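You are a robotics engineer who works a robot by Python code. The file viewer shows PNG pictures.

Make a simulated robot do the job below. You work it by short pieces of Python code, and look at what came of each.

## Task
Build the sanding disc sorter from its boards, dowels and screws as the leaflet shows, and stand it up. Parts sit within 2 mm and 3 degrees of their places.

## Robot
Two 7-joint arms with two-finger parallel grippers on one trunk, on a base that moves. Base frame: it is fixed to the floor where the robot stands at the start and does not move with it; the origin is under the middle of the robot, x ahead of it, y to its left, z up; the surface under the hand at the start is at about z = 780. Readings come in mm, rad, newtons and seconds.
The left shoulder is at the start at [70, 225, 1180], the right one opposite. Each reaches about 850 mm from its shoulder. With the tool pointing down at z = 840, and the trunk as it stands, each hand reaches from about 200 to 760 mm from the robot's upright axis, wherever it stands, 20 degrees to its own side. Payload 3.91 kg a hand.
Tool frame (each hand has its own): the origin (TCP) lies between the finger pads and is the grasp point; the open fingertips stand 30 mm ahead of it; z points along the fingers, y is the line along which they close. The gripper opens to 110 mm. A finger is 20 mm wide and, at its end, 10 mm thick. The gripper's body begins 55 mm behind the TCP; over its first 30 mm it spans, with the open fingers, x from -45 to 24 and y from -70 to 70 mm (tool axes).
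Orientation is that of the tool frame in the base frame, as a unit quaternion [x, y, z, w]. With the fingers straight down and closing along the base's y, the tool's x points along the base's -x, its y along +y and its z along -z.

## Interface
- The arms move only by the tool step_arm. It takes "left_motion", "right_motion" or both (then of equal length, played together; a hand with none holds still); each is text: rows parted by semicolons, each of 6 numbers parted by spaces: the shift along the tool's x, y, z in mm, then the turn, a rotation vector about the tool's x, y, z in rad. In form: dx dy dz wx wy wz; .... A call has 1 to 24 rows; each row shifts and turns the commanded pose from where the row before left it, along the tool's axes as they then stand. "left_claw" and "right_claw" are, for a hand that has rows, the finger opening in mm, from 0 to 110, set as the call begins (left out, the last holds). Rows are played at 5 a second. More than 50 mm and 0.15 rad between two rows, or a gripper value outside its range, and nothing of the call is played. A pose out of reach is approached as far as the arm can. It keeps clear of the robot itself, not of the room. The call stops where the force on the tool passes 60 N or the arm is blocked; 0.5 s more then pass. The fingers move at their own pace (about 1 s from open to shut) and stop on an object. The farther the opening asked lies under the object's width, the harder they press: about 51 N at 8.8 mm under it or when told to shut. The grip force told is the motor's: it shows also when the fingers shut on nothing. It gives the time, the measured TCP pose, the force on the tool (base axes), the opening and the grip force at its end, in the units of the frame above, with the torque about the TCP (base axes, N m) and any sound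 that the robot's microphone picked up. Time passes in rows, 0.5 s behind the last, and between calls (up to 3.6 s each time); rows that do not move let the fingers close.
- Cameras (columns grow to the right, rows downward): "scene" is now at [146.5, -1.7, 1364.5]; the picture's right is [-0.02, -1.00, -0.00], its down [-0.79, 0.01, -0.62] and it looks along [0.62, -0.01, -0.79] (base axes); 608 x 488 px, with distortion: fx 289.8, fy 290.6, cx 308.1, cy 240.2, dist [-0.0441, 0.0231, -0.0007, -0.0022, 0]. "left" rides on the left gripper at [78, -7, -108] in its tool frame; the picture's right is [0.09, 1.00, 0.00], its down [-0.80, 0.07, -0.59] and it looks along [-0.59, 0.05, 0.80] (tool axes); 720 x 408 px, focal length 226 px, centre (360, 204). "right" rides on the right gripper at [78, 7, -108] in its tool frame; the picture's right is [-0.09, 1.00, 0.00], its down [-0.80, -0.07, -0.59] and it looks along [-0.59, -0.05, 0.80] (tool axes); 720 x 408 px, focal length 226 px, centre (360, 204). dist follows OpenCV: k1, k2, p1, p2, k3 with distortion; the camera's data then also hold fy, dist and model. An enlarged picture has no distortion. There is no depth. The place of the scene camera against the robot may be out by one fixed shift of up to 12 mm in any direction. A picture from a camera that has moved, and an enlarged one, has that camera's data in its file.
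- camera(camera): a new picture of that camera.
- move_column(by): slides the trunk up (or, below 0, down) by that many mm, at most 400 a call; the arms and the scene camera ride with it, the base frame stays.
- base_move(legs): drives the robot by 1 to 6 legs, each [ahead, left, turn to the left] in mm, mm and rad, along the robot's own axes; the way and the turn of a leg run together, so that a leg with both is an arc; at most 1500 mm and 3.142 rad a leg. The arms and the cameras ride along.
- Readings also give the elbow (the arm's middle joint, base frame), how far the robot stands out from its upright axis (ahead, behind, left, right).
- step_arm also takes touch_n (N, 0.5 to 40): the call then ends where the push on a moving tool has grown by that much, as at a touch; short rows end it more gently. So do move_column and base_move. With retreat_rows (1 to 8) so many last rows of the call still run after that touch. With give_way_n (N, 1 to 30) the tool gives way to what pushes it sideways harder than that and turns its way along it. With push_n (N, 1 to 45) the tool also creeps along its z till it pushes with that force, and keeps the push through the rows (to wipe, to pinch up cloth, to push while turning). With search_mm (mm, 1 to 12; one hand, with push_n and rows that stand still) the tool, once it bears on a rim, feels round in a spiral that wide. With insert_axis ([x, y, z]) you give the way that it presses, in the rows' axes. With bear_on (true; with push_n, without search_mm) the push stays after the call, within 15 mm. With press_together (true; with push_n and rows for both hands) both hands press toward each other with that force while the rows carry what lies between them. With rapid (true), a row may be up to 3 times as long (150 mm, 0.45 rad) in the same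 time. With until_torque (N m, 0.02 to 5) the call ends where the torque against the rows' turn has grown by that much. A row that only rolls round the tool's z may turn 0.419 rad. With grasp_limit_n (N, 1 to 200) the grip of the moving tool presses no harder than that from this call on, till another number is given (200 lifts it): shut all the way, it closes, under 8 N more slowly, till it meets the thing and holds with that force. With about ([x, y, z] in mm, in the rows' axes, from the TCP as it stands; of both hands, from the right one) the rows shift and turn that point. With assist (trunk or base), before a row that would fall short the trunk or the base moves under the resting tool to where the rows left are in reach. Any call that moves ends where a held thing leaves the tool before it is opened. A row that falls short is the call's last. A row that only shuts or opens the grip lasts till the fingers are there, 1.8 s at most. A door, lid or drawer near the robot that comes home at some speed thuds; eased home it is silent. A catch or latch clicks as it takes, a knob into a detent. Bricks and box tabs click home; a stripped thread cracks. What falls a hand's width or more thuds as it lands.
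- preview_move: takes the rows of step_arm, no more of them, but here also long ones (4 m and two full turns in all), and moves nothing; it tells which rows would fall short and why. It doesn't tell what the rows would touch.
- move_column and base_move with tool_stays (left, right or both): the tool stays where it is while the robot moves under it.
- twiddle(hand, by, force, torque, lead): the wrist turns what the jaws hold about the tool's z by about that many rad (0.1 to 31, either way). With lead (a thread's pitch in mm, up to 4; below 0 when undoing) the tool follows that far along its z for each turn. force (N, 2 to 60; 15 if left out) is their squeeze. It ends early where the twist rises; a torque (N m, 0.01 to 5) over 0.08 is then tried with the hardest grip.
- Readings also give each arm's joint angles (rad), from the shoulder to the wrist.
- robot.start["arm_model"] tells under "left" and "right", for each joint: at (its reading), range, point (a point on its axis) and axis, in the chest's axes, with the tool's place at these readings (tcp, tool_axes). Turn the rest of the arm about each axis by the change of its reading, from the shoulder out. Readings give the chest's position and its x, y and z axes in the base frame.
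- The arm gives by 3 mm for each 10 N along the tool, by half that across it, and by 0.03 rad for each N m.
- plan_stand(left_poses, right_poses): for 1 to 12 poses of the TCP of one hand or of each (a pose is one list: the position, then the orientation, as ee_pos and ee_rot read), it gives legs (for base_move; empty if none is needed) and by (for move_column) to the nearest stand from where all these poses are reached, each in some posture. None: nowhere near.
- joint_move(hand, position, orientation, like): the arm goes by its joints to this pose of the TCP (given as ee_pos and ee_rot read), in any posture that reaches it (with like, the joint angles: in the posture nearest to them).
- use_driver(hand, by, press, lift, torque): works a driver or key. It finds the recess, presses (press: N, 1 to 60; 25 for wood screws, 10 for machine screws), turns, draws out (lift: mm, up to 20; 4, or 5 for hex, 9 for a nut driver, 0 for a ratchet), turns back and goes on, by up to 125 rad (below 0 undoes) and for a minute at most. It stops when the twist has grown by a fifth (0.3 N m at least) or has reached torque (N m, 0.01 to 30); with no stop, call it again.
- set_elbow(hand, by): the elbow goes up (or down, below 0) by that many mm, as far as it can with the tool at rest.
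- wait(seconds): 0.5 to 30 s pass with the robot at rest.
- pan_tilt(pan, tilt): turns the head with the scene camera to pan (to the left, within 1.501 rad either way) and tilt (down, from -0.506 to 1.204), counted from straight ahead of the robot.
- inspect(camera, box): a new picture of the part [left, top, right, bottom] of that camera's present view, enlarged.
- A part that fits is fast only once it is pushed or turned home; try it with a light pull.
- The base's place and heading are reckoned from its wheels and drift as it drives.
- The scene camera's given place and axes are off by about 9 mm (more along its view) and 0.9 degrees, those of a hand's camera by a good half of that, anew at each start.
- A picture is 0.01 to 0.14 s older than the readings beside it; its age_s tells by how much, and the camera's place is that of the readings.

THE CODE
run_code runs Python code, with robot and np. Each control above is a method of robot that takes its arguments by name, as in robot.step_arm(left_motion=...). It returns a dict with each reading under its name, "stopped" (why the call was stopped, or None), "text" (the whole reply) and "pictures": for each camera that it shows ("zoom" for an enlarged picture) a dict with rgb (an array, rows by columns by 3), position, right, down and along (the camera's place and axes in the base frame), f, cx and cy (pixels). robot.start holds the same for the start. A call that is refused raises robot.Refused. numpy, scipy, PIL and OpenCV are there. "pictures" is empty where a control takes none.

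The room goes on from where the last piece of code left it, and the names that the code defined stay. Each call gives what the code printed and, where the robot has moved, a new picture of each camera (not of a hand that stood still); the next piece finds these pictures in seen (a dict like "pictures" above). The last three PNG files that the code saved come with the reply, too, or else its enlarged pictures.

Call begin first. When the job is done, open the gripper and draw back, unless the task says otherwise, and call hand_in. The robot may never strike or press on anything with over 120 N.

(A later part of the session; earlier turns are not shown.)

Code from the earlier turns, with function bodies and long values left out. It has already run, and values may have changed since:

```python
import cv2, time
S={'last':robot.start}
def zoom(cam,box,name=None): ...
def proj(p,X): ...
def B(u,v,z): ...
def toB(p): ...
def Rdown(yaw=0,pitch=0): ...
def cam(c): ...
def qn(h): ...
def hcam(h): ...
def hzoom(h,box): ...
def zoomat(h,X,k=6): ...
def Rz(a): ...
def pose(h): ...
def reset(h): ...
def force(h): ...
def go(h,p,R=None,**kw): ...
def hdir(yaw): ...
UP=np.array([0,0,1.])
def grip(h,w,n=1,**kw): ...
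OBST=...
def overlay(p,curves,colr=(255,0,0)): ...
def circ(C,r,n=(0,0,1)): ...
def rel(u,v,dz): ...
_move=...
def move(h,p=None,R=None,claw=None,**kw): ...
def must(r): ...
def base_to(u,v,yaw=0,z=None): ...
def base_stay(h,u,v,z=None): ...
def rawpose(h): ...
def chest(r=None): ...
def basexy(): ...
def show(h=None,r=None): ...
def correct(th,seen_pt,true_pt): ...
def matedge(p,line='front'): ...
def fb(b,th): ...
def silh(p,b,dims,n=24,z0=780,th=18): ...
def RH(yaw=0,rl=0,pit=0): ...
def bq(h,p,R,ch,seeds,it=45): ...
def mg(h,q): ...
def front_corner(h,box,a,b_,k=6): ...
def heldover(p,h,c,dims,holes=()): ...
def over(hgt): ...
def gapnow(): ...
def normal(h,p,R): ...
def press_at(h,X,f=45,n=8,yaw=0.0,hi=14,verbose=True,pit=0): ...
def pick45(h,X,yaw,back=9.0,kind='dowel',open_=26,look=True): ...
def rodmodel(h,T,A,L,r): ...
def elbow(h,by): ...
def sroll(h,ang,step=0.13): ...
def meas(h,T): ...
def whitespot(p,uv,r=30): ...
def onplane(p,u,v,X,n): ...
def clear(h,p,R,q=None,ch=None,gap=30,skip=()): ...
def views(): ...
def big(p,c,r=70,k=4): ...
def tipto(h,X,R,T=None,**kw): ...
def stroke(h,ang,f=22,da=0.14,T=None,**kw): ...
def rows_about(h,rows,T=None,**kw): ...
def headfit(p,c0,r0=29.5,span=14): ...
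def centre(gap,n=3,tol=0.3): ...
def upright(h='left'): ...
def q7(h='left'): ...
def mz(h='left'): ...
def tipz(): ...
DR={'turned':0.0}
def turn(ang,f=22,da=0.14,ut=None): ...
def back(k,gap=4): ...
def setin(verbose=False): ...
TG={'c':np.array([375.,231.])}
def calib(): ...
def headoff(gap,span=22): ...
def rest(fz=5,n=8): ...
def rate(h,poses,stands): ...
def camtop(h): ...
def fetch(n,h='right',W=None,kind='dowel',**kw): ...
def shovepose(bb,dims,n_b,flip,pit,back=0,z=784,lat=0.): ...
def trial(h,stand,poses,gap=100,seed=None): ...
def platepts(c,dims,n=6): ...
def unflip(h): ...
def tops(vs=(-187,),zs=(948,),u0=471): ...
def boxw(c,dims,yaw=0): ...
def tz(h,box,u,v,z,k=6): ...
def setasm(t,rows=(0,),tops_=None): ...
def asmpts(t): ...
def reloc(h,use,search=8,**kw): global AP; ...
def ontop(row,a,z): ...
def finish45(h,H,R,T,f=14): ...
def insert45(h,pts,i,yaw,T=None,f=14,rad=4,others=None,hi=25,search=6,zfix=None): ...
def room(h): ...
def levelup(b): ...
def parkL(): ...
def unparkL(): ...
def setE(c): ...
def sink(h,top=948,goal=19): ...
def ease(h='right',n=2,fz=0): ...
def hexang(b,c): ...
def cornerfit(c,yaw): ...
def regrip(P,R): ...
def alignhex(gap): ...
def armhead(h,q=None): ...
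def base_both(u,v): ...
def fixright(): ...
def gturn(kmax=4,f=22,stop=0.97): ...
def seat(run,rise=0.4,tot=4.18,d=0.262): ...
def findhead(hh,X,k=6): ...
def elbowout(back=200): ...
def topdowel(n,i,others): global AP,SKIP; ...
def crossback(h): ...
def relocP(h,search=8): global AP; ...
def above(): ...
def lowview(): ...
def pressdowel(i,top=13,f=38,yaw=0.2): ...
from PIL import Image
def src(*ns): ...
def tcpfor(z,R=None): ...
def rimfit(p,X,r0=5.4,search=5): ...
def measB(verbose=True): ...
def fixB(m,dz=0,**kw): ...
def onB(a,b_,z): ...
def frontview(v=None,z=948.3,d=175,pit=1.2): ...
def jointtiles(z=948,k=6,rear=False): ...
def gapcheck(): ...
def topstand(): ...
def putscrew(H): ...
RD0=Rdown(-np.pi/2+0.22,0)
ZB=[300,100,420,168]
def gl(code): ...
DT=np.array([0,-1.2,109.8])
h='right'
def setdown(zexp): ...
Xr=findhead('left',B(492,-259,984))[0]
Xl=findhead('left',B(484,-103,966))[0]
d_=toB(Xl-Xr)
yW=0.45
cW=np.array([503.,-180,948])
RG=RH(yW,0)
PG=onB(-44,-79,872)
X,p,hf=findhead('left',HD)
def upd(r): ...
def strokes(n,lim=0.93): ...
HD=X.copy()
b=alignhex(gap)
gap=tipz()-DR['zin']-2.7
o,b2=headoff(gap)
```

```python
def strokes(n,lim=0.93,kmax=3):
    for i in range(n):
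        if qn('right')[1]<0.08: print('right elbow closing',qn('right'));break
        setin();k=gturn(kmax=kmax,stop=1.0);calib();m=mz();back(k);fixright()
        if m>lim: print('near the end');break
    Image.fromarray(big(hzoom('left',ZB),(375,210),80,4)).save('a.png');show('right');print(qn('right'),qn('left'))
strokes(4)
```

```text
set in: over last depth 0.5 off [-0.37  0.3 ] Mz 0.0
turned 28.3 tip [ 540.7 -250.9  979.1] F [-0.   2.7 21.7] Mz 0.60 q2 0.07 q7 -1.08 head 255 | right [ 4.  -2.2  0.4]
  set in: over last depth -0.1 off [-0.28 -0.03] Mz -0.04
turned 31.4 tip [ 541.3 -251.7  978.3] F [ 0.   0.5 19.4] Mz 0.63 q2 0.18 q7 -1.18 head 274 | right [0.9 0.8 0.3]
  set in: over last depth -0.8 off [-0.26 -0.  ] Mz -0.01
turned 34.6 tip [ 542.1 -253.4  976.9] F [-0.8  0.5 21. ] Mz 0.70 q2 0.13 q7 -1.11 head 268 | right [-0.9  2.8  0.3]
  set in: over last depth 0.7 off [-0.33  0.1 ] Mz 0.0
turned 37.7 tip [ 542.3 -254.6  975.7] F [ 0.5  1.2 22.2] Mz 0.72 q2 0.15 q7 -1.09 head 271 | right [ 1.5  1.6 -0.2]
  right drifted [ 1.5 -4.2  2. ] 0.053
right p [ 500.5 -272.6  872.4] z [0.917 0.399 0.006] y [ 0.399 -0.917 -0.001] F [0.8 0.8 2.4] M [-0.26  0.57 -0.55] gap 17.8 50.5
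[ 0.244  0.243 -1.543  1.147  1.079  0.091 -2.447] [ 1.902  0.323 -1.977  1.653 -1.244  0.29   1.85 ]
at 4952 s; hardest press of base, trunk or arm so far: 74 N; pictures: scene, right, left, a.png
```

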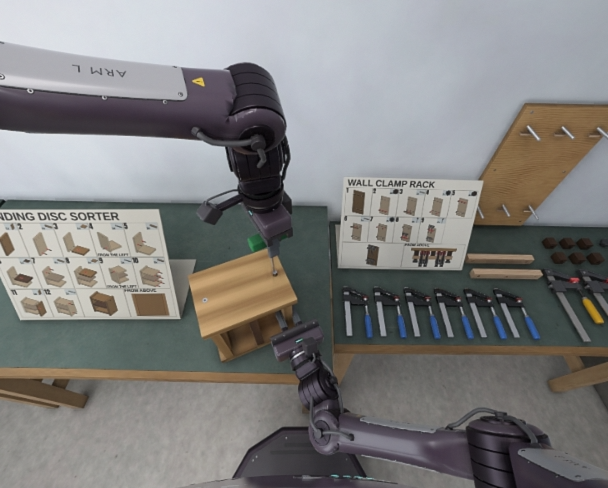

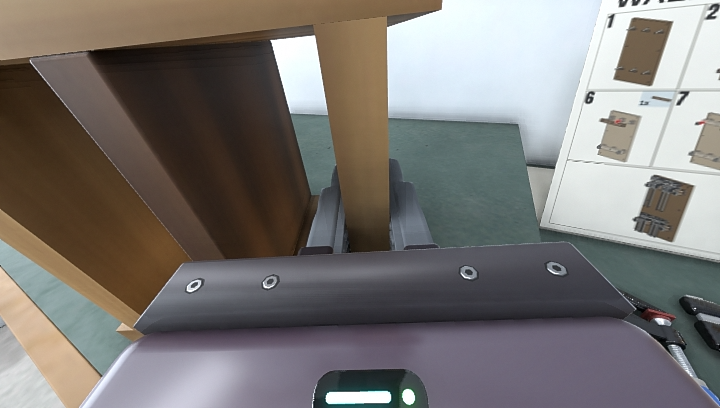

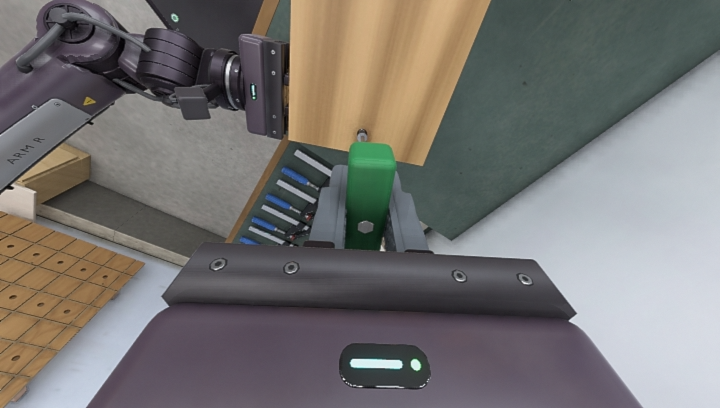

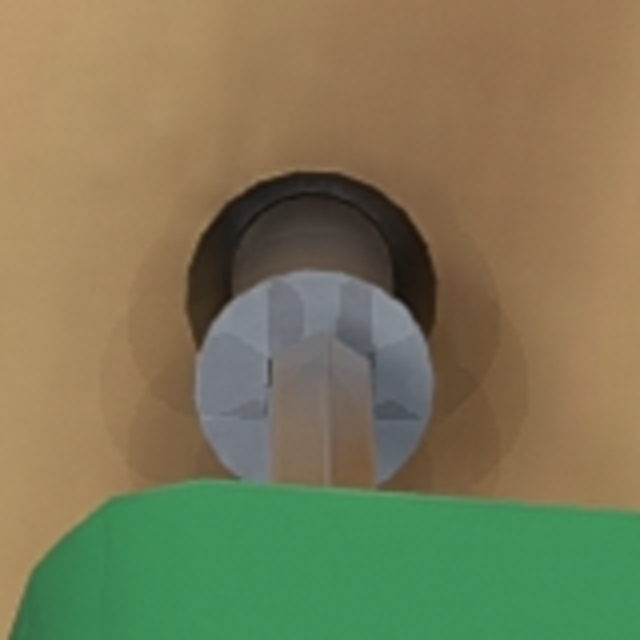

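```python
strokes(5,lim=0.98)
```

```text
set in: over last depth -0.1 off [0.06 0.24] Mz -0.03
turned 40.8 tip [ 543.1 -254.2  974.6] F [-1.2  0.9 22.2] Mz 0.78 q2 0.14 q7 -1.05 head 270 | right [ 0.6 -0.2 -0.1]
  set in: over last depth -0.6 off [-0.18 -0.28] Mz 0.05
turned 44.0 tip [ 542.9 -255.7  971.7] F [-0.5  1.6 21.1] Mz 0.82 q2 0.12 q7 -1.00 head 267 | right [0.3 1.4 0.4]
  set in: over last depth -0.1 off [-0.09 -0.07] Mz 0.0
turned 47.1 tip [ 545.1 -257.6  971.2] F [-0.7  0.9 21.6] Mz 0.89 q2 0.14 q7 -1.00 head 271 | right [ 0.5  1.3 -1. ]
  right drifted [ 2.8 -3.7  0.4] 0.05
  set in: over last depth -0.2 off [ 0.19 -0.09] Mz -0.03
turned 50.3 tip [ 544.5 -259.1  970.3] F [ 0.1  3.  21.1] Mz 0.95 q2 0.13 q7 -0.94 head 270 | right [ 2.3 -0.8 -0.7]
  set in: over last depth -0.6 off [-0.05 -0.27] Mz 0.19
turned 53.4 tip [ 544.5 -259.3  969.3] F [-0.3  1.4 20.8] Mz 0.98 q2 0.13 q7 -0.90 head 270 | right [1.3 1.  0. ]
right p [ 501.7 -277.3  871.8] z [0.937 0.35  0.006] y [ 0.35  -0.937  0.   ] F [ 0.6 -2.1 -0.4] M [ 0.34 -0.43 -0.4 ] gap 18.0 50.8
[ 0.222  0.202 -1.518  1.096  1.114  0.091 -2.447] [ 1.862  0.302 -1.963  1.625 -1.25   0.257  2.039]
at 5052 s; hardest press of base, trunk or arm so far: 74 N; pictures: scene, right, left, a.png
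```

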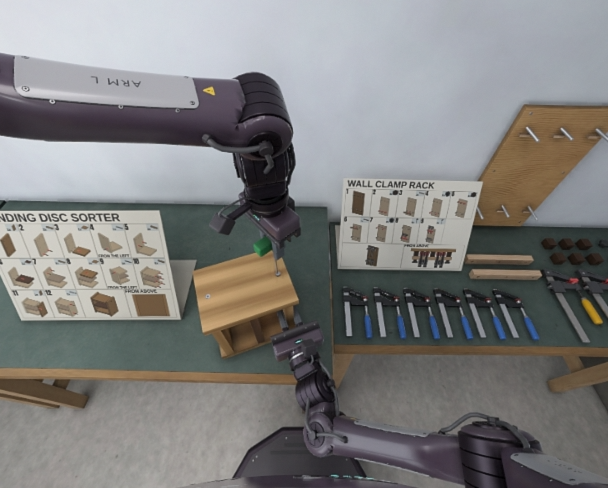

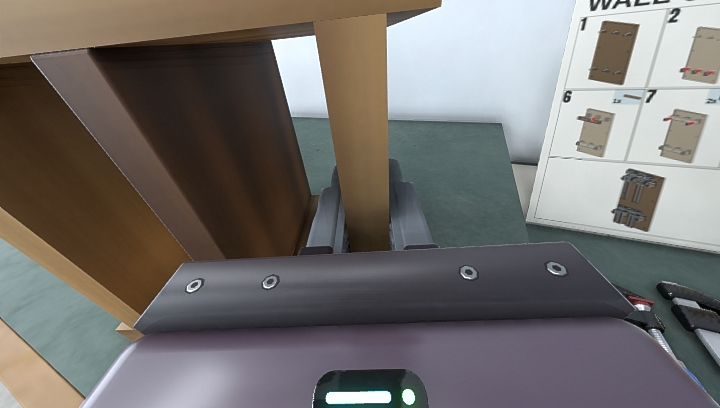

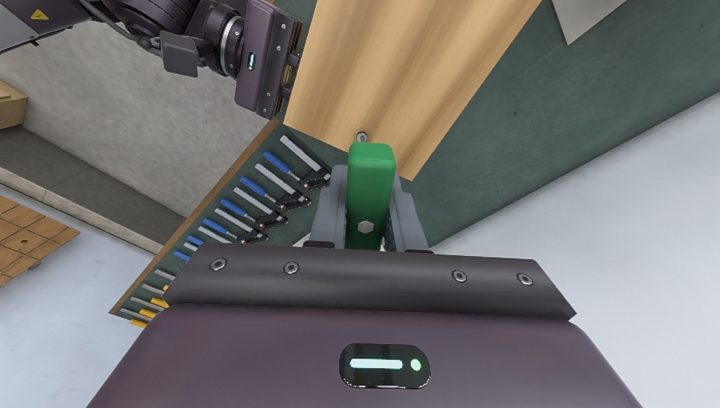

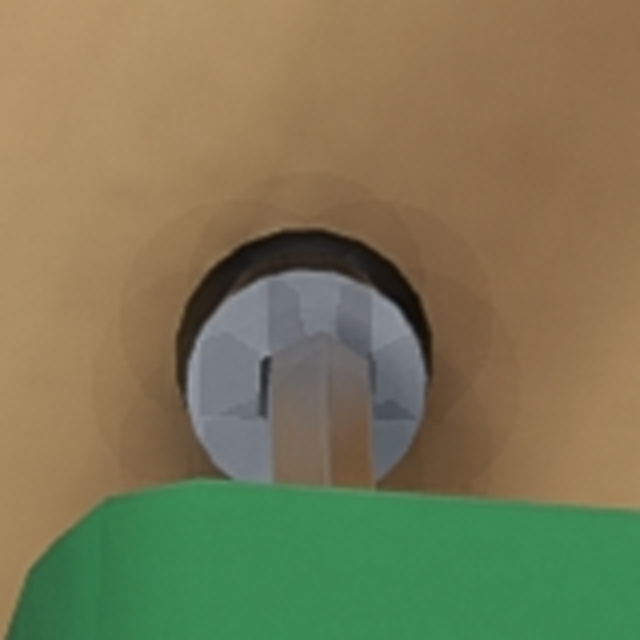

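```python
for rep in range(4):
    if qn('right')[1]<0.08: print('right elbow closing');break
    setin();done=seat(1.08,tot=3.14)
    print(toB(meas('left',DT)).round(1),round(mz(),2),force('right').round(1))
    if done: break
    calib();back(int(round(DR['a']/(np.pi/3))));fixright()
bb=hzoom('left',ZB);Image.fromarray(big(bb,(375,210),80,4)).save('a.png')
```

```text
set in: over last depth -0.6 off [ 0.01 -0.27] Mz -0.02
  seat [1.01, 0.98, 0.96, 0.96, 0.99, 1.02, 0.97, 0.99, 1.01, 1.04, 1.03, 1.0] turned 56.6
[ 545.5 -259.5  966.4] 1.0 [ 0.9  1.1 -0.1]
  set in: over last depth 0.7 off [-0.17 -0.22] Mz 0.14
  seat [1.03, 1.03, 1.04, 1.03, 1.02, 0.98, 1.06, 1.07, 1.06, 1.09, 1.09, 1.09] turned 59.7
[ 545.9 -260.9  965.3] 1.09 [ 0.4  2.6 -0.8]
  set in: over last depth -0.8 off [-0.54 -0.59] Mz 0.23
  seat [1.07, 1.05, 1.09, 1.08, 1.07, 1.09, 1.4, 1.69] turned 61.6
[ 546.2 -259.8  963.6] 1.69 [ 1.7  1.2 -4.2]
at 5122 s; hardest press of base, trunk or arm so far: 74 N; pictures: scene, left, a.png
```

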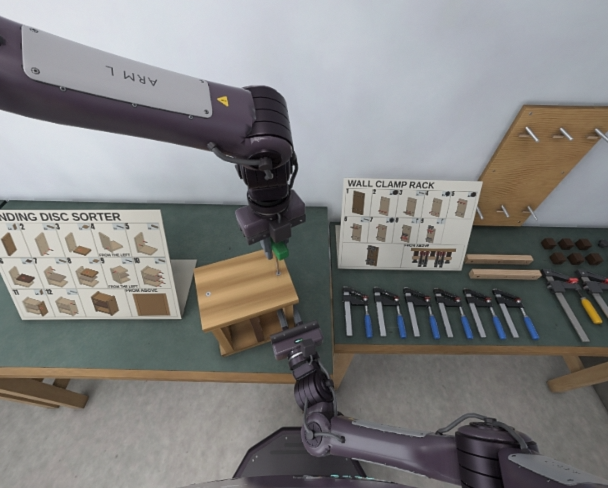

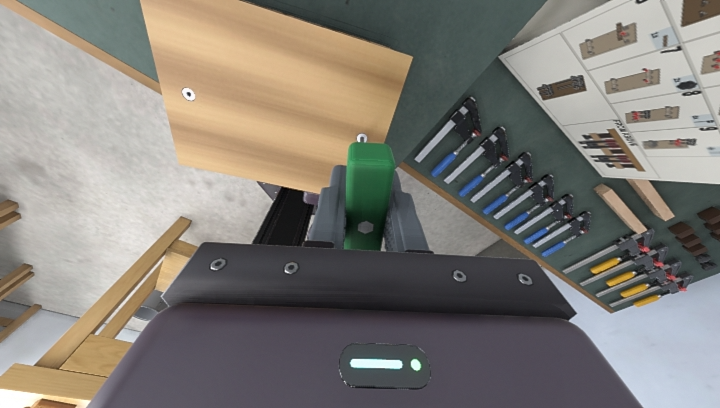

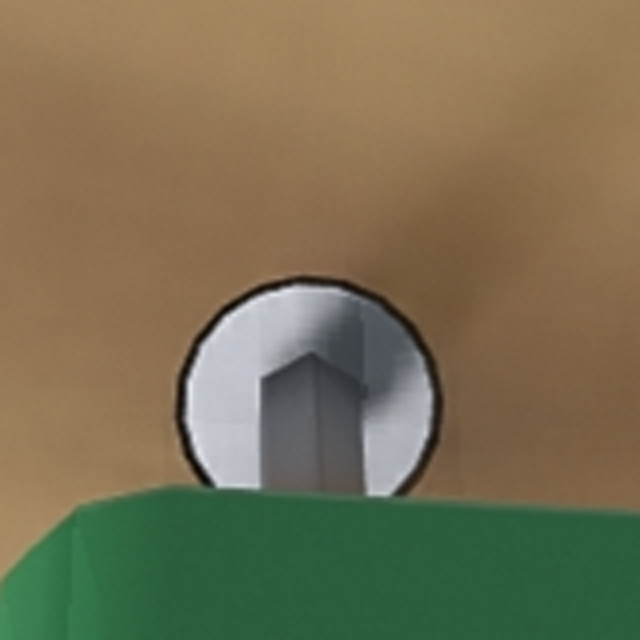

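```python
back(2,gap=14)
reset('left');must(_move('left',pose('left')[0]+UP*70,quiet=True,step=25))
grip(h,42,2);reset(h);p,R=pose(h);z=toB(R[:,2]);y0=np.arctan2(z[1],z[0])
base_stay(h,0,-240);print(qn(h))
base_stay(h,-70,-170);print(qn(h))
must(tipto('left',B(520,-250,1060),Rdown(-np.pi/2+0.35,0.0),quiet=True))
Xr0=B(546,-260,966);Xl0=Xr0+hdir(y0+np.pi/2)*156
must(tipto('left',B(470,-200,1060),Rdown(-np.pi/2+0.35,0.0),quiet=True))
Xr,pr_,_=findhead('left',Xr0);Xl,pl_,_=findhead('left',Xl0);print(toB(Xr).round(1),toB(Xl).round(1),np.linalg.norm(Xr-Xl))
cW=np.r_[toB((Xr+Xl)/2)[:2],948];d_=toB(Xl-Xr);yW=-np.arctan2(d_[0],d_[1]);print(cW,yW,y0)
Image.fromarray(np.hstack([overlay(pl_,[circ(Xl,7)]),overlay(pr_,[circ(Xr,7)])])).save('a.png')
```

```text
base [  -1.002 -239.206    0.004] hand [ 503. -280.  872.]
[ 0.3    0.344 -1.456  1.105  1.025  0.122 -2.318]
base [ -68.554 -169.741   -0.003] hand [ 503. -278.  872.]
[ 0.394  0.396 -1.379  0.967  0.906  0.201 -2.157]
Traceback (most recent call last):
  File "code316", line 6, in <module>
    must(tipto('left',B(520,-250,1060),Rdown(-np.pi/2+0.35,0.0),quiet=True))
         ~~~~~^^^^^^^^^^^^^^^^^^^^^^^^^^^^^^^^^^^^^^^^^^^^^^^^^^^^^^^^^^^^^
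  File "code121", line 3, in tipto
    return move(h,X-R@T,R,**kw)
  File "code42", line 19, in move
    if np.linalg.norm(p-p0)>8 or np.linalg.norm(R-R0)>0.05: guard(h,p,R,claw)
                                                            ~~~~~^^^^^^^^^^^^
  File "code49", line 12, in guard
    if 'every row is in reach' not in t: raise Exception('to %s: %s'%(toB(p).round(),t))
                                         ^^^^^^^^^^^^^^^^^^^^^^^^^^^^^^^^^^^^^^^^^^^^^^^
Exception: to [ 521. -250. 1170.]: left hand would fall short: row 6 (row 6: the arm would meet the robot's body; short by 18.0 mm and 0.087 rad; no clear posture reaches the last pose from here; it does with the base 100.0 mm ahead and 0.0 to the left; it does with the tool turned by [0.035, -0.262, 0.0] rad about the base axes; with assist the robot looks for a place from which the rows are in reach)
at 5135 s; hardest press of base, trunk or arm so far: 74 N; pictures: scene, right, left
```

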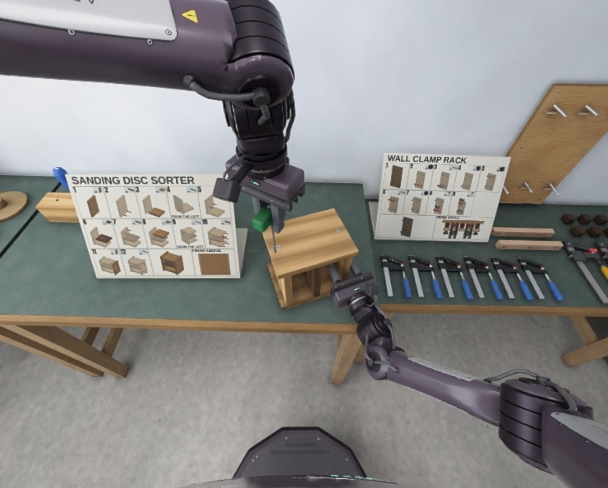

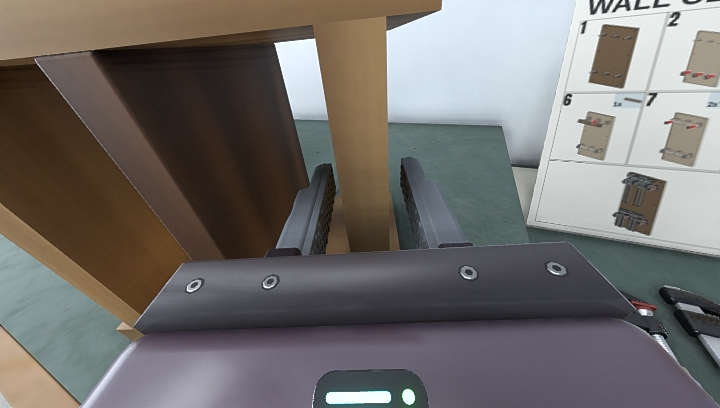

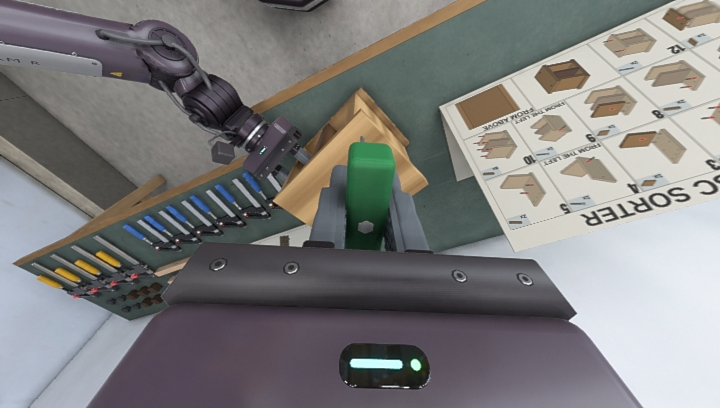

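```python
yW=y0;cW=np.r_[np.array([545.5,-260])+Rz(yW)[:2,:2]@np.array([0,78.]),948];print(cW,yW);RG=RH(yW,0)
OBST['asm']=((cW[0]-105,cW[1]-120,780),(cW[0]+105,cW[1]+120,966));SKIP={'green'}
must(move('left',rel(470,190,-200),Rdown(-0.9,0.45),quiet=True))
parkL()
SKIP={'green','asm'}
must(_move(h,pose(h)[0],RG,quiet=True,touch_n=5))
must(_move(h,onB(-125,-78,872),RG,step=15,touch_n=5,quiet=True));print(qn(h))
must(_move(h,onB(-125,0,873),RG,step=20,touch_n=5,quiet=True));print(qn(h))
must(go(h,onB(-125,0,873),RG,quiet=True))
p=hcam(h);Image.fromarray(overlay(p,boxw(toB(onB(0,0,873)),(150,18,150),yW)+boxw((cW[0],cW[1],957),(150,200,18),yW))).resize((1440,816)).save('a.png')
```

```text
[ 519.012 -186.635  948.   ] 0.346487161303561
left parked [ 1.803  2.459 -1.888  2.328 -0.956 -0.202  1.428]
[ 0.274  0.581 -1.424  1.25   1.007  0.147 -2.236]
[ 0.237  0.447 -1.452  1.258  1.049  0.103 -2.372]
at 5152 s; hardest press of base, trunk or arm so far: 74 N; pictures: scene, right, left, a.png
```

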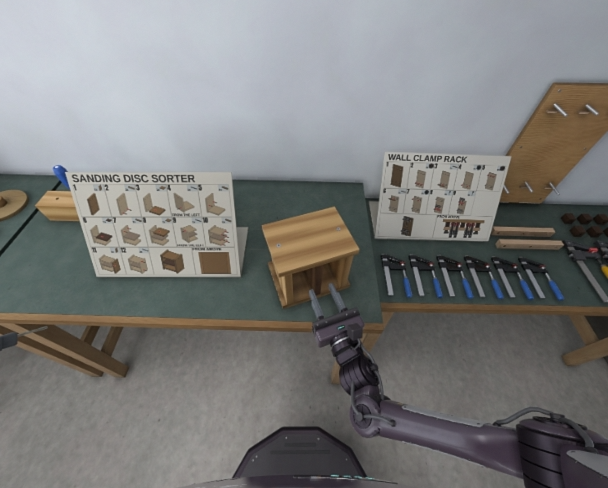

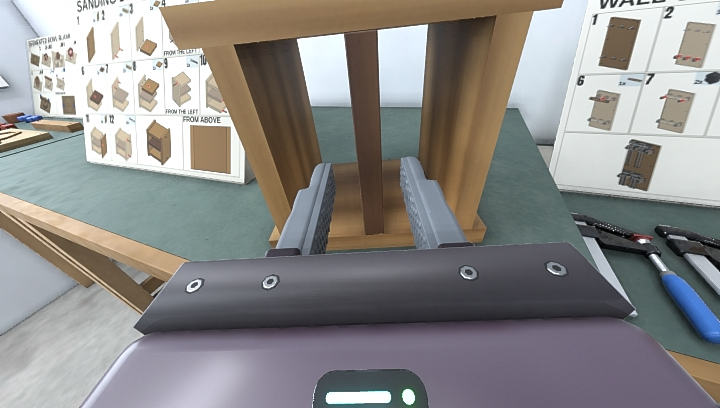

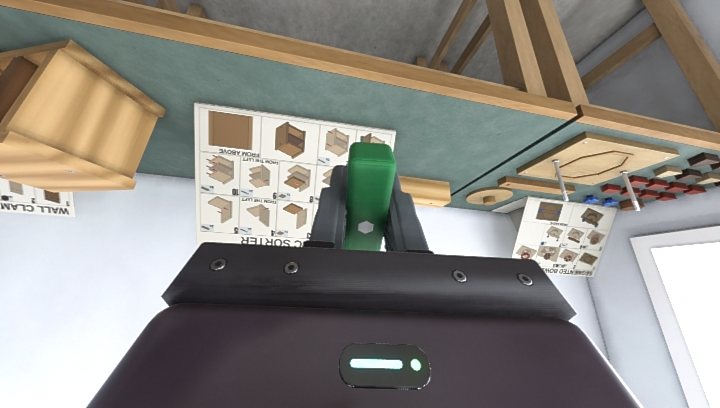

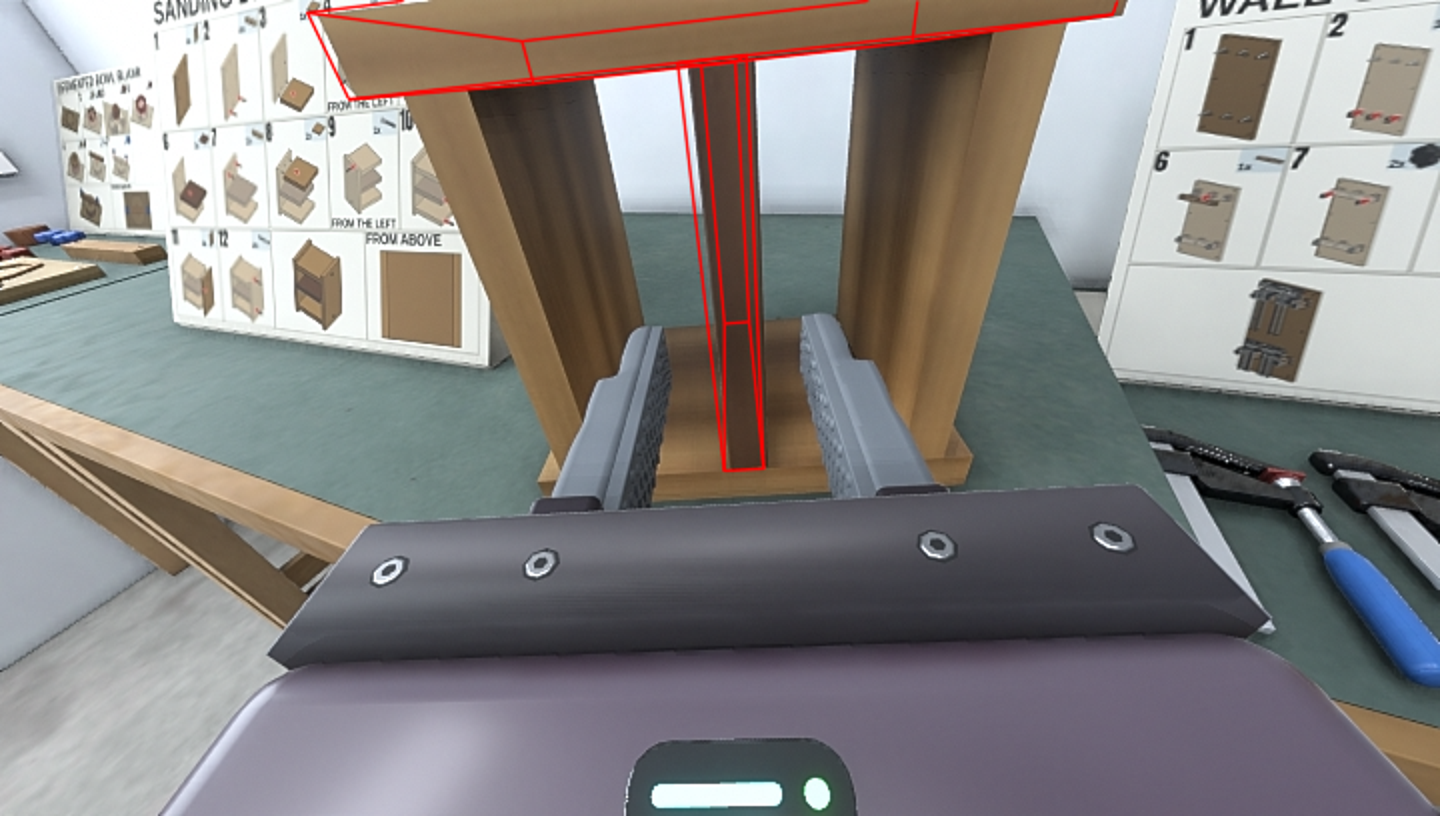

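```python
cW[:2]=toB(onB(0,-2,948))[:2]
base_stay(h,-90,-100);print(qn(h))
must(go(h,onB(-125,0,873),RG,quiet=True))
must(_move(h,onB(-33,0,873),RG,step=12,touch_n=5,quiet=True,tail=1));print(qn(h))
grip(h,0,4);show(h)
must(_move(h,pose(h)[0]+UP*16,step=4,quiet=True,tail=2,contact=True));show(h)
yW=0.0;cW=np.array([470.,-190,948]);RG=RH(yW,0)
must(_move(h,B(cW[0],cW[1],889)-RG[:,2]*33,RG,step=6,astep=0.04,quiet=True,tail=2,contact=True));show(h);print(qn(h))
setdown(873)
grip(h,44,3);reset(h);show(h)
must(_move(h,onB(-140,0,873),RG,step=15,touch_n=5,quiet=True));print(qn(h))
must(go(h,onB(-140,0,873),RG,quiet=True))
p=hcam(h);Image.fromarray(overlay(p,boxw(toB(onB(0,0,873)),(150,18,150),yW)+boxw((cW[0],cW[1],957),(150,200,18),yW))).resize((1440,816)).save('a.png')
```

```text
base [ -89.828 -103.239    0.006] hand [ 403. -230.  874.]
[ 0.255  0.581 -1.41   1.26   1.005  0.157 -2.25 ]
[ 0.396  0.389 -1.342  0.995  0.859  0.173 -2.196]
right p [ 488.8 -201.4  873.4] z [ 0.941  0.338 -0.003] y [ 0.338 -0.941  0.001] F [ 1.9 -3.3  0.7] M [ 0.19 -0.59  0.17] gap 17.8 50.9
right p [ 488.4 -200.6  887.4] z [ 0.939  0.344 -0.01 ] y [ 0.344 -0.939  0.004] F [  0.5  -0.2 -17.2] M [-0.17  0.47 -0.01] gap 17.8 50.7
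right p [ 438.5 -189.4  885.8] z [ 1.     0.01  -0.008] y [ 0.01  -1.    -0.005] F [  0.6   0.3 -16.2] M [ 0.01  0.53 -0.01] gap 17.8 51.1
[ 0.241  0.278 -1.29   1.133  1.155 -0.065 -2.438]
 down True [ 436.5 -189.9  873.1] [-0.9  1.2 -8. ]
   [ 436.3 -190.   873.2] [-0.4  2.2 -5.8] [0.13, 0.88, -0.43]
   [ 436.4 -190.2  873.2] [-2.  -3.9 -2.8] [-0.33, -0.87, 0.22]
   [ 436.4 -190.2  873.3] [-0.9 -3.7  1.2] [0.14, 0.96, 0.69]
right p [ 436.3 -189.9  871.9] z [ 1.    -0.     0.006] y [-0.    -1.     0.004] F [0.5 0.2 0.2] M [-0.01 -0.02  0.01] gap 43.9 0.1
[-0.007  0.304 -1.257  1.262  1.278  0.096 -2.538]
at 5179 s; hardest press of base, trunk or arm so far: 74 N; pictures: scene, right, left, a.png
```

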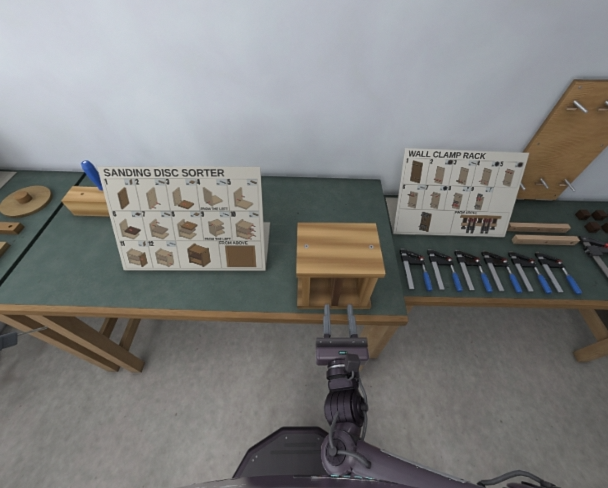

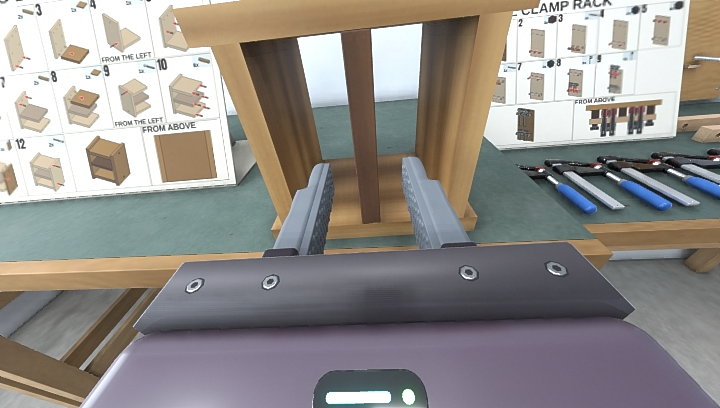

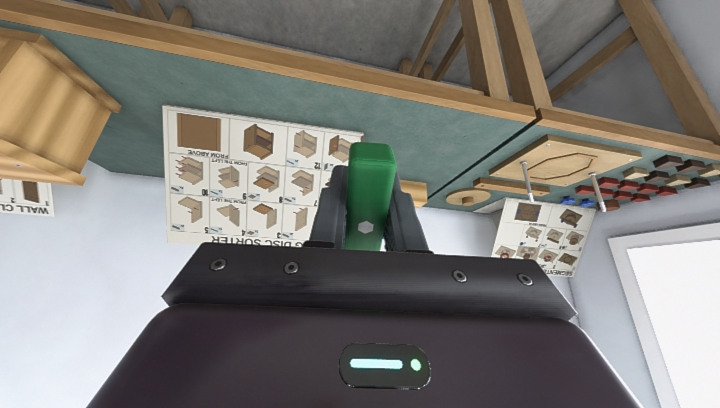

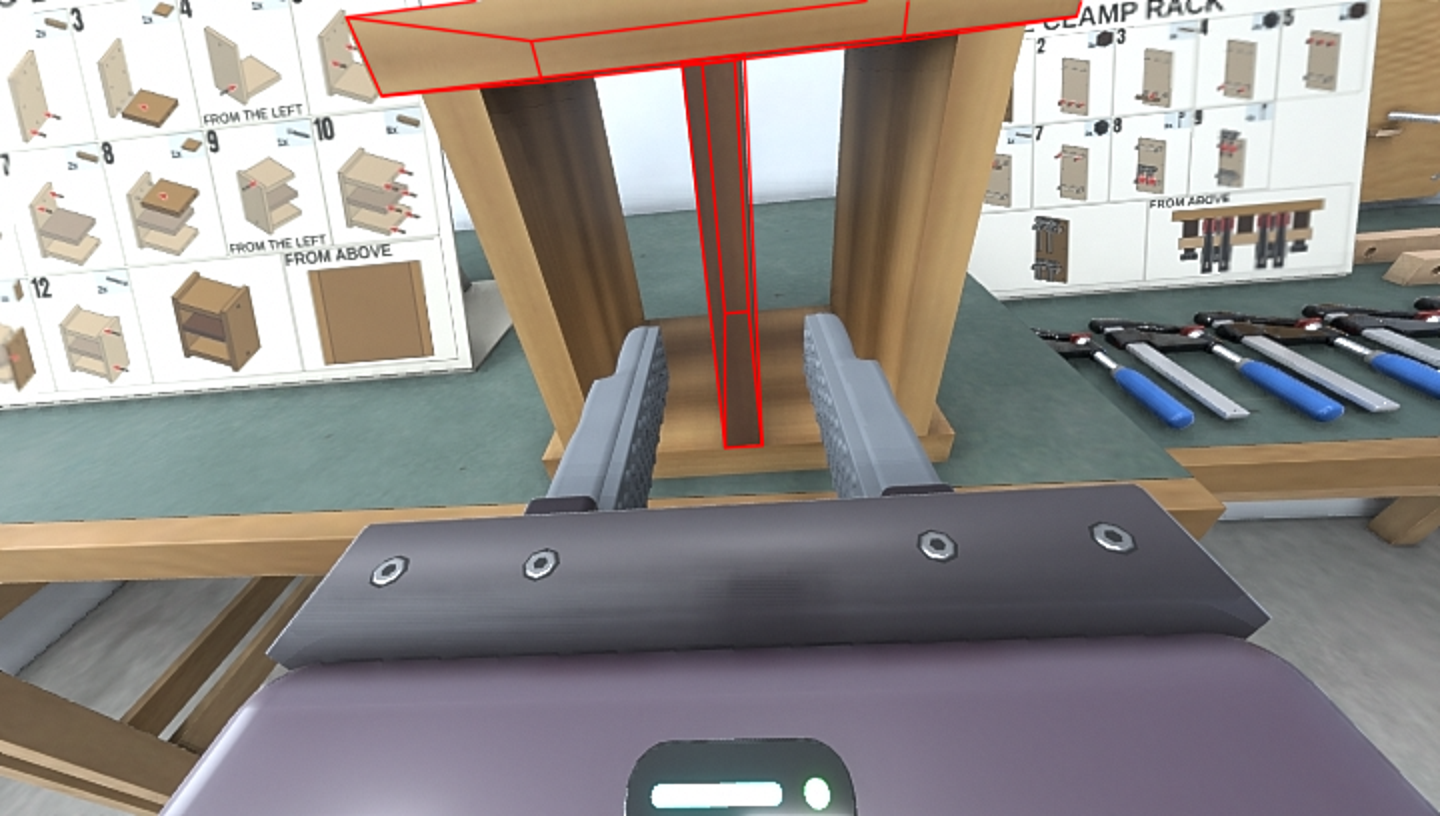

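```python
sroll(h,np.pi);print(qn(h))
RG=RH(0,np.pi);cW[1]-=0.4
must(go(h,onB(-140,0,873),RG,quiet=True))
print(clear(h,onB(-33,0,873),RG,gap=44,skip=SKIP))
must(move(h,onB(-33,0,873),RG,step=12,touch_n=5,quiet=True,tail=1));print(qn(h))
Image.fromarray(hcam(h)['rgb']).save('a.png')
grip(h,0,4);show(h)
must(_move(h,pose(h)[0]+UP*16,step=4,quiet=True,tail=2,contact=True));show(h)
must(_move(h,B(455,-195,945),RG,step=12,quiet=True,tail=2));show(h);print(qn(h))
```

```text
[-0.384  0.068 -0.578  1.424  0.644  0.503  0.169]
{'bench': 24}
[-0.106 -0.014 -0.499  1.199  0.557  0.429  0.18 ]
right p [ 437.2 -188.2  872.5] z [ 1. -0. -0.] y [0.    1.    0.001] F [ 0.4 -0.9  1.9] M [-0.05 -0.17 -0.04] gap 17.7 50.8
right p [ 436.7 -190.   887.8] z [ 1.     0.007 -0.006] y [-0.007  1.    -0.001] F [ -0.4  -0.3 -16.5] M [-0.01  0.49  0.03] gap 17.7 50.8
right p [ 455.4 -196.1  943.9] z [ 1.     0.002 -0.003] y [-0.002  1.     0.001] F [  0.2   0.4 -16.7] M [-0.04  0.52  0.  ] gap 17.7 51.5
[-0.136  0.07  -0.538  1.484  0.557  0.211  0.119]
at 5196 s; hardest press of base, trunk or arm so far: 74 N; pictures: scene, right, a.png
```

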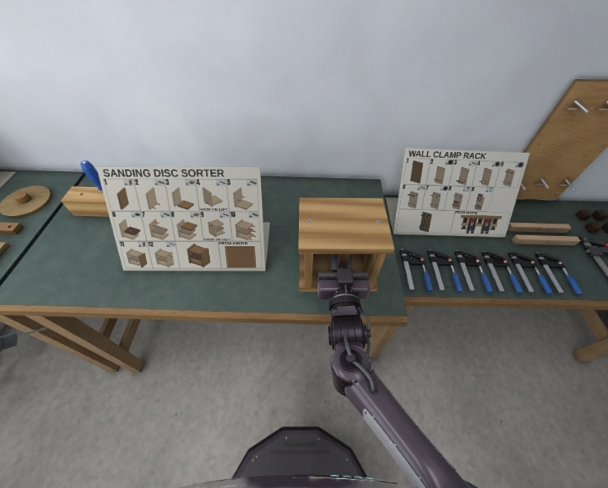

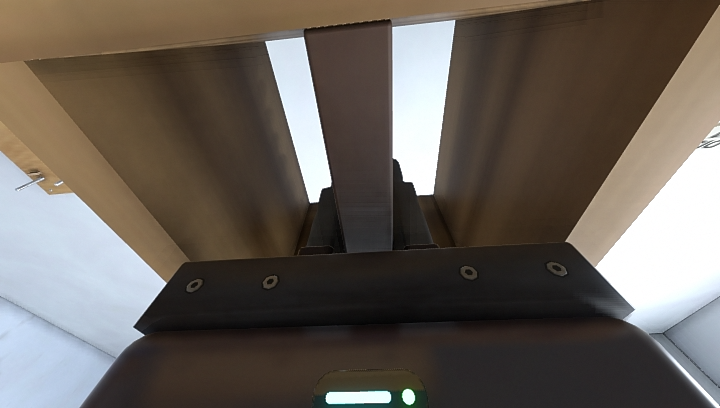

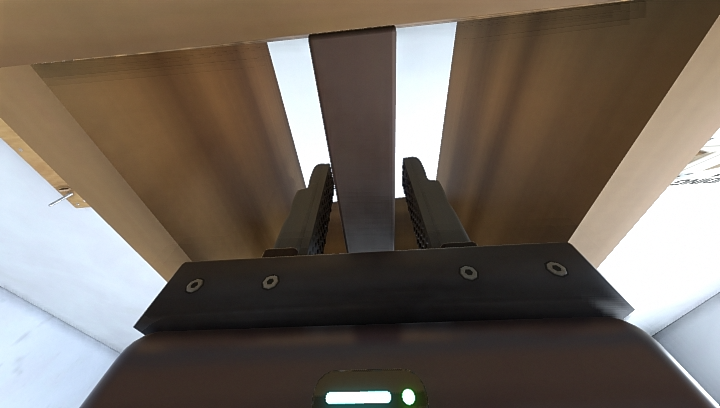

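```python
sroll(h,-np.pi/2,step=0.07);show(h);print(qn(h))
RG=RH(0,np.pi/2)
must(_move(h,B(485,-190,905),RG,step=10,quiet=True,tail=2));show(h);print(qn(h))
must(_move(h,B(485,-190,900),RG,step=10,quiet=True,tail=2));show(h)
```

```text
right p [ 455.9 -195.   945.5] z [ 1.     0.006 -0.002] y [-0.002  0.011 -1.   ] F [  0.5   0.4 -16.1] M [-0.    0.54  0.  ] gap 17.7 51.2
[ 0.051  0.272 -0.895  1.435  0.88   0.04  -1.183]
right p [ 485.4 -188.4  905.3] z [ 1.    -0.003 -0.004] y [-0.004 -0.004 -1.   ] F [ -0.1  -0.2 -16.1] M [0.02 0.55 0.01] gap 17.7 51.6
[ 0.136  0.154 -0.866  1.159  0.852  0.138 -1.11 ]
right p [ 484.2 -188.6  899.9] z [ 1.    -0.003 -0.004] y [-0.004 -0.004 -1.   ] F [ -0.4   0.  -17. ] M [-0.01  0.52 -0.01] gap 17.7 51.7
at 5203 s; hardest press of base, trunk or arm so far: 74 N; pictures: scene, right
```

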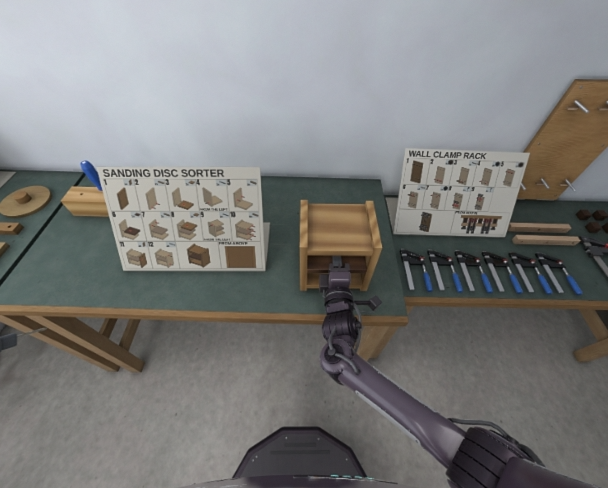

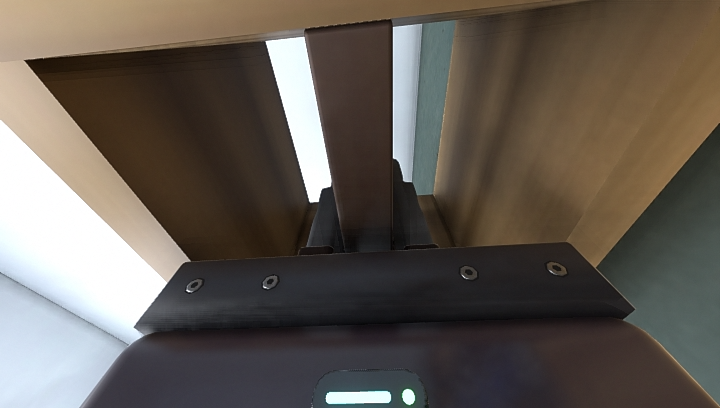

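```python
setdown(880)
grip(h,44,3);reset(h);show(h)
pc=rawpose(h)[0]
must(_move(h,pose(h)[0]-hdir(0)*140,RG,step=15,touch_n=5,quiet=True));show(h);print(qn(h))
cS=np.r_[toB(pc)[:2]+[33,0],880];print(cS)
OBST['asm']=((cS[0]-75,cS[1]-93,780),(cS[0]+75,cS[1]+93,980));SKIP={'green'}
ps=cam('scene');uv=proj(ps,B(*cS))[0];zs=zoom('scene',[uv[0]-70,uv[1]-60,uv[0]+70,uv[1]+52]);Image.fromarray(zs['rgb']).resize((1216,976)).save('a.png')
```

```text
down True [ 485.2 -190.7  880.5] [ -1.    0.3 -12. ]
   [ 485.1 -190.9  880.5] [-4.  -0.4 -6.1] [0.21, 1.03, 0.17]
   [ 485.2 -191.2  880.5] [-2.5 -0.9 -2. ] [0.35, 1.22, 0.37]
   [ 484.5 -190.1  878.9] [-1.9 -1.9  1.1] [0.26, 1.26, 0.59]
right p [ 483.8 -191.7  879.4] z [ 1.    -0.001  0.004] y [ 0.004 -0.002 -1.   ] F [ 0.5  0.5 -0.9] M [-0.    0.01  0.02] gap 43.5 0.1
right p [ 345.  -190.2  877.5] z [ 1.    -0.001  0.004] y [ 0.004 -0.002 -1.   ] F [ 0.   0.3 -0.4] M [ 0.02 -0.01 -0.01] gap 43.5 0.1
[-0.155  0.229 -0.944  1.333  1.031  0.279 -1.133]
[ 516.84  -191.698  880.   ]
at 5218 s; hardest press of base, trunk or arm so far: 74 N; pictures: scene, right, a.png
```

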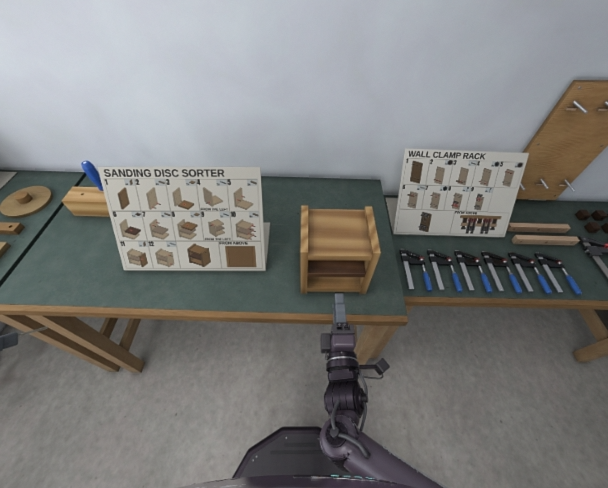

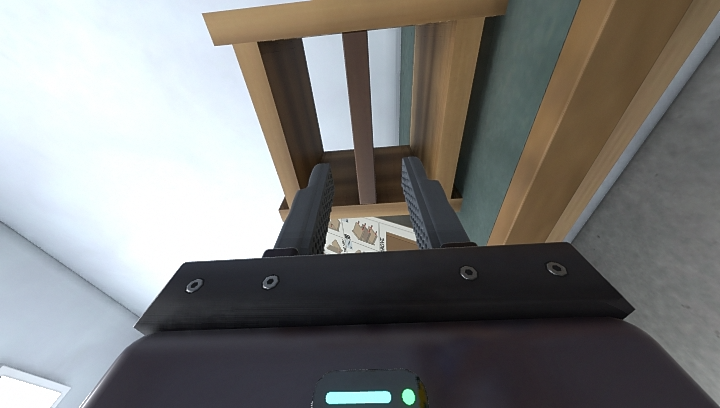

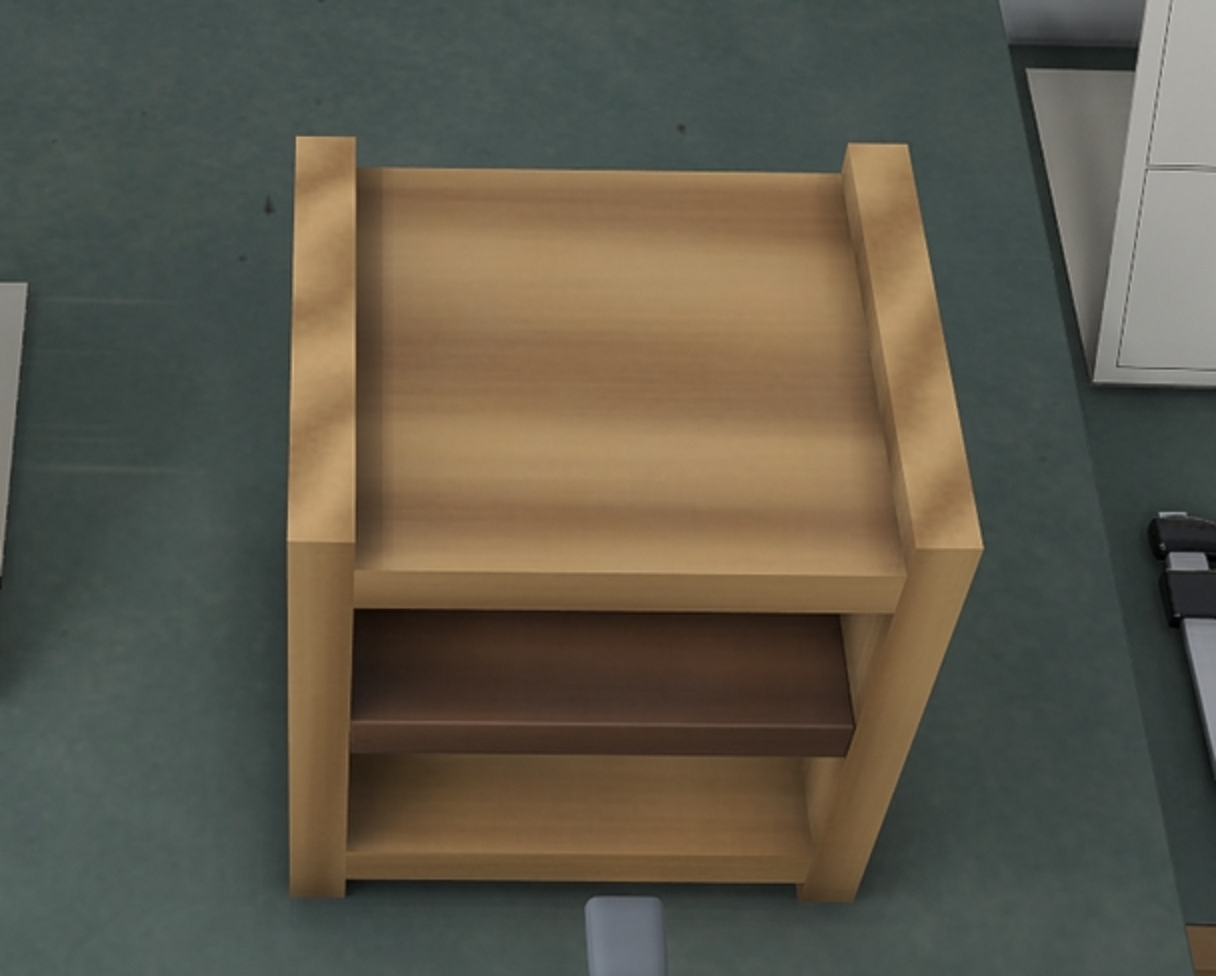

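```python
def jt(vj):
    tiles=[]
    for z in (958,880,802):
        X=B(cS[0]-75,vj,z);p=zoomat(h,X,6);c=proj(p,X)[0].astype(int)
        a=cv2.copyMakeBorder(p['rgb'],400,400,400,400,cv2.BORDER_CONSTANT)[c[1]+400-120:c[1]+400+120,c[0]+400-150:c[0]+400+150]
        tiles.append(cv2.resize(a,(600,480),interpolation=cv2.INTER_CUBIC))
    return np.hstack(tiles)
must(go(h,B(370,cS[1]-75+78,880),RG,quiet=True));tA=jt(cS[1]-75)
b0=basexy();base_to(b0[0],b0[1]+150)
must(go(h,B(370,cS[1]+75+78,880),RG,quiet=True));tB=jt(cS[1]+75)
Image.fromarray(np.vstack([tA,tB])).save('a.png')
ps=cam('scene');uv=proj(ps,B(*cS))[0];zs=zoom('scene',[uv[0]-70,uv[1]-60,uv[0]+70,uv[1]+52]);Image.fromarray(zs['rgb']).resize((1216,976)).save('b.png')
```

```text
base [-89.001  52.472   0.004]
at 5222 s; hardest press of base, trunk or arm so far: 74 N; pictures: scene, right, left, a.png, b.png
```

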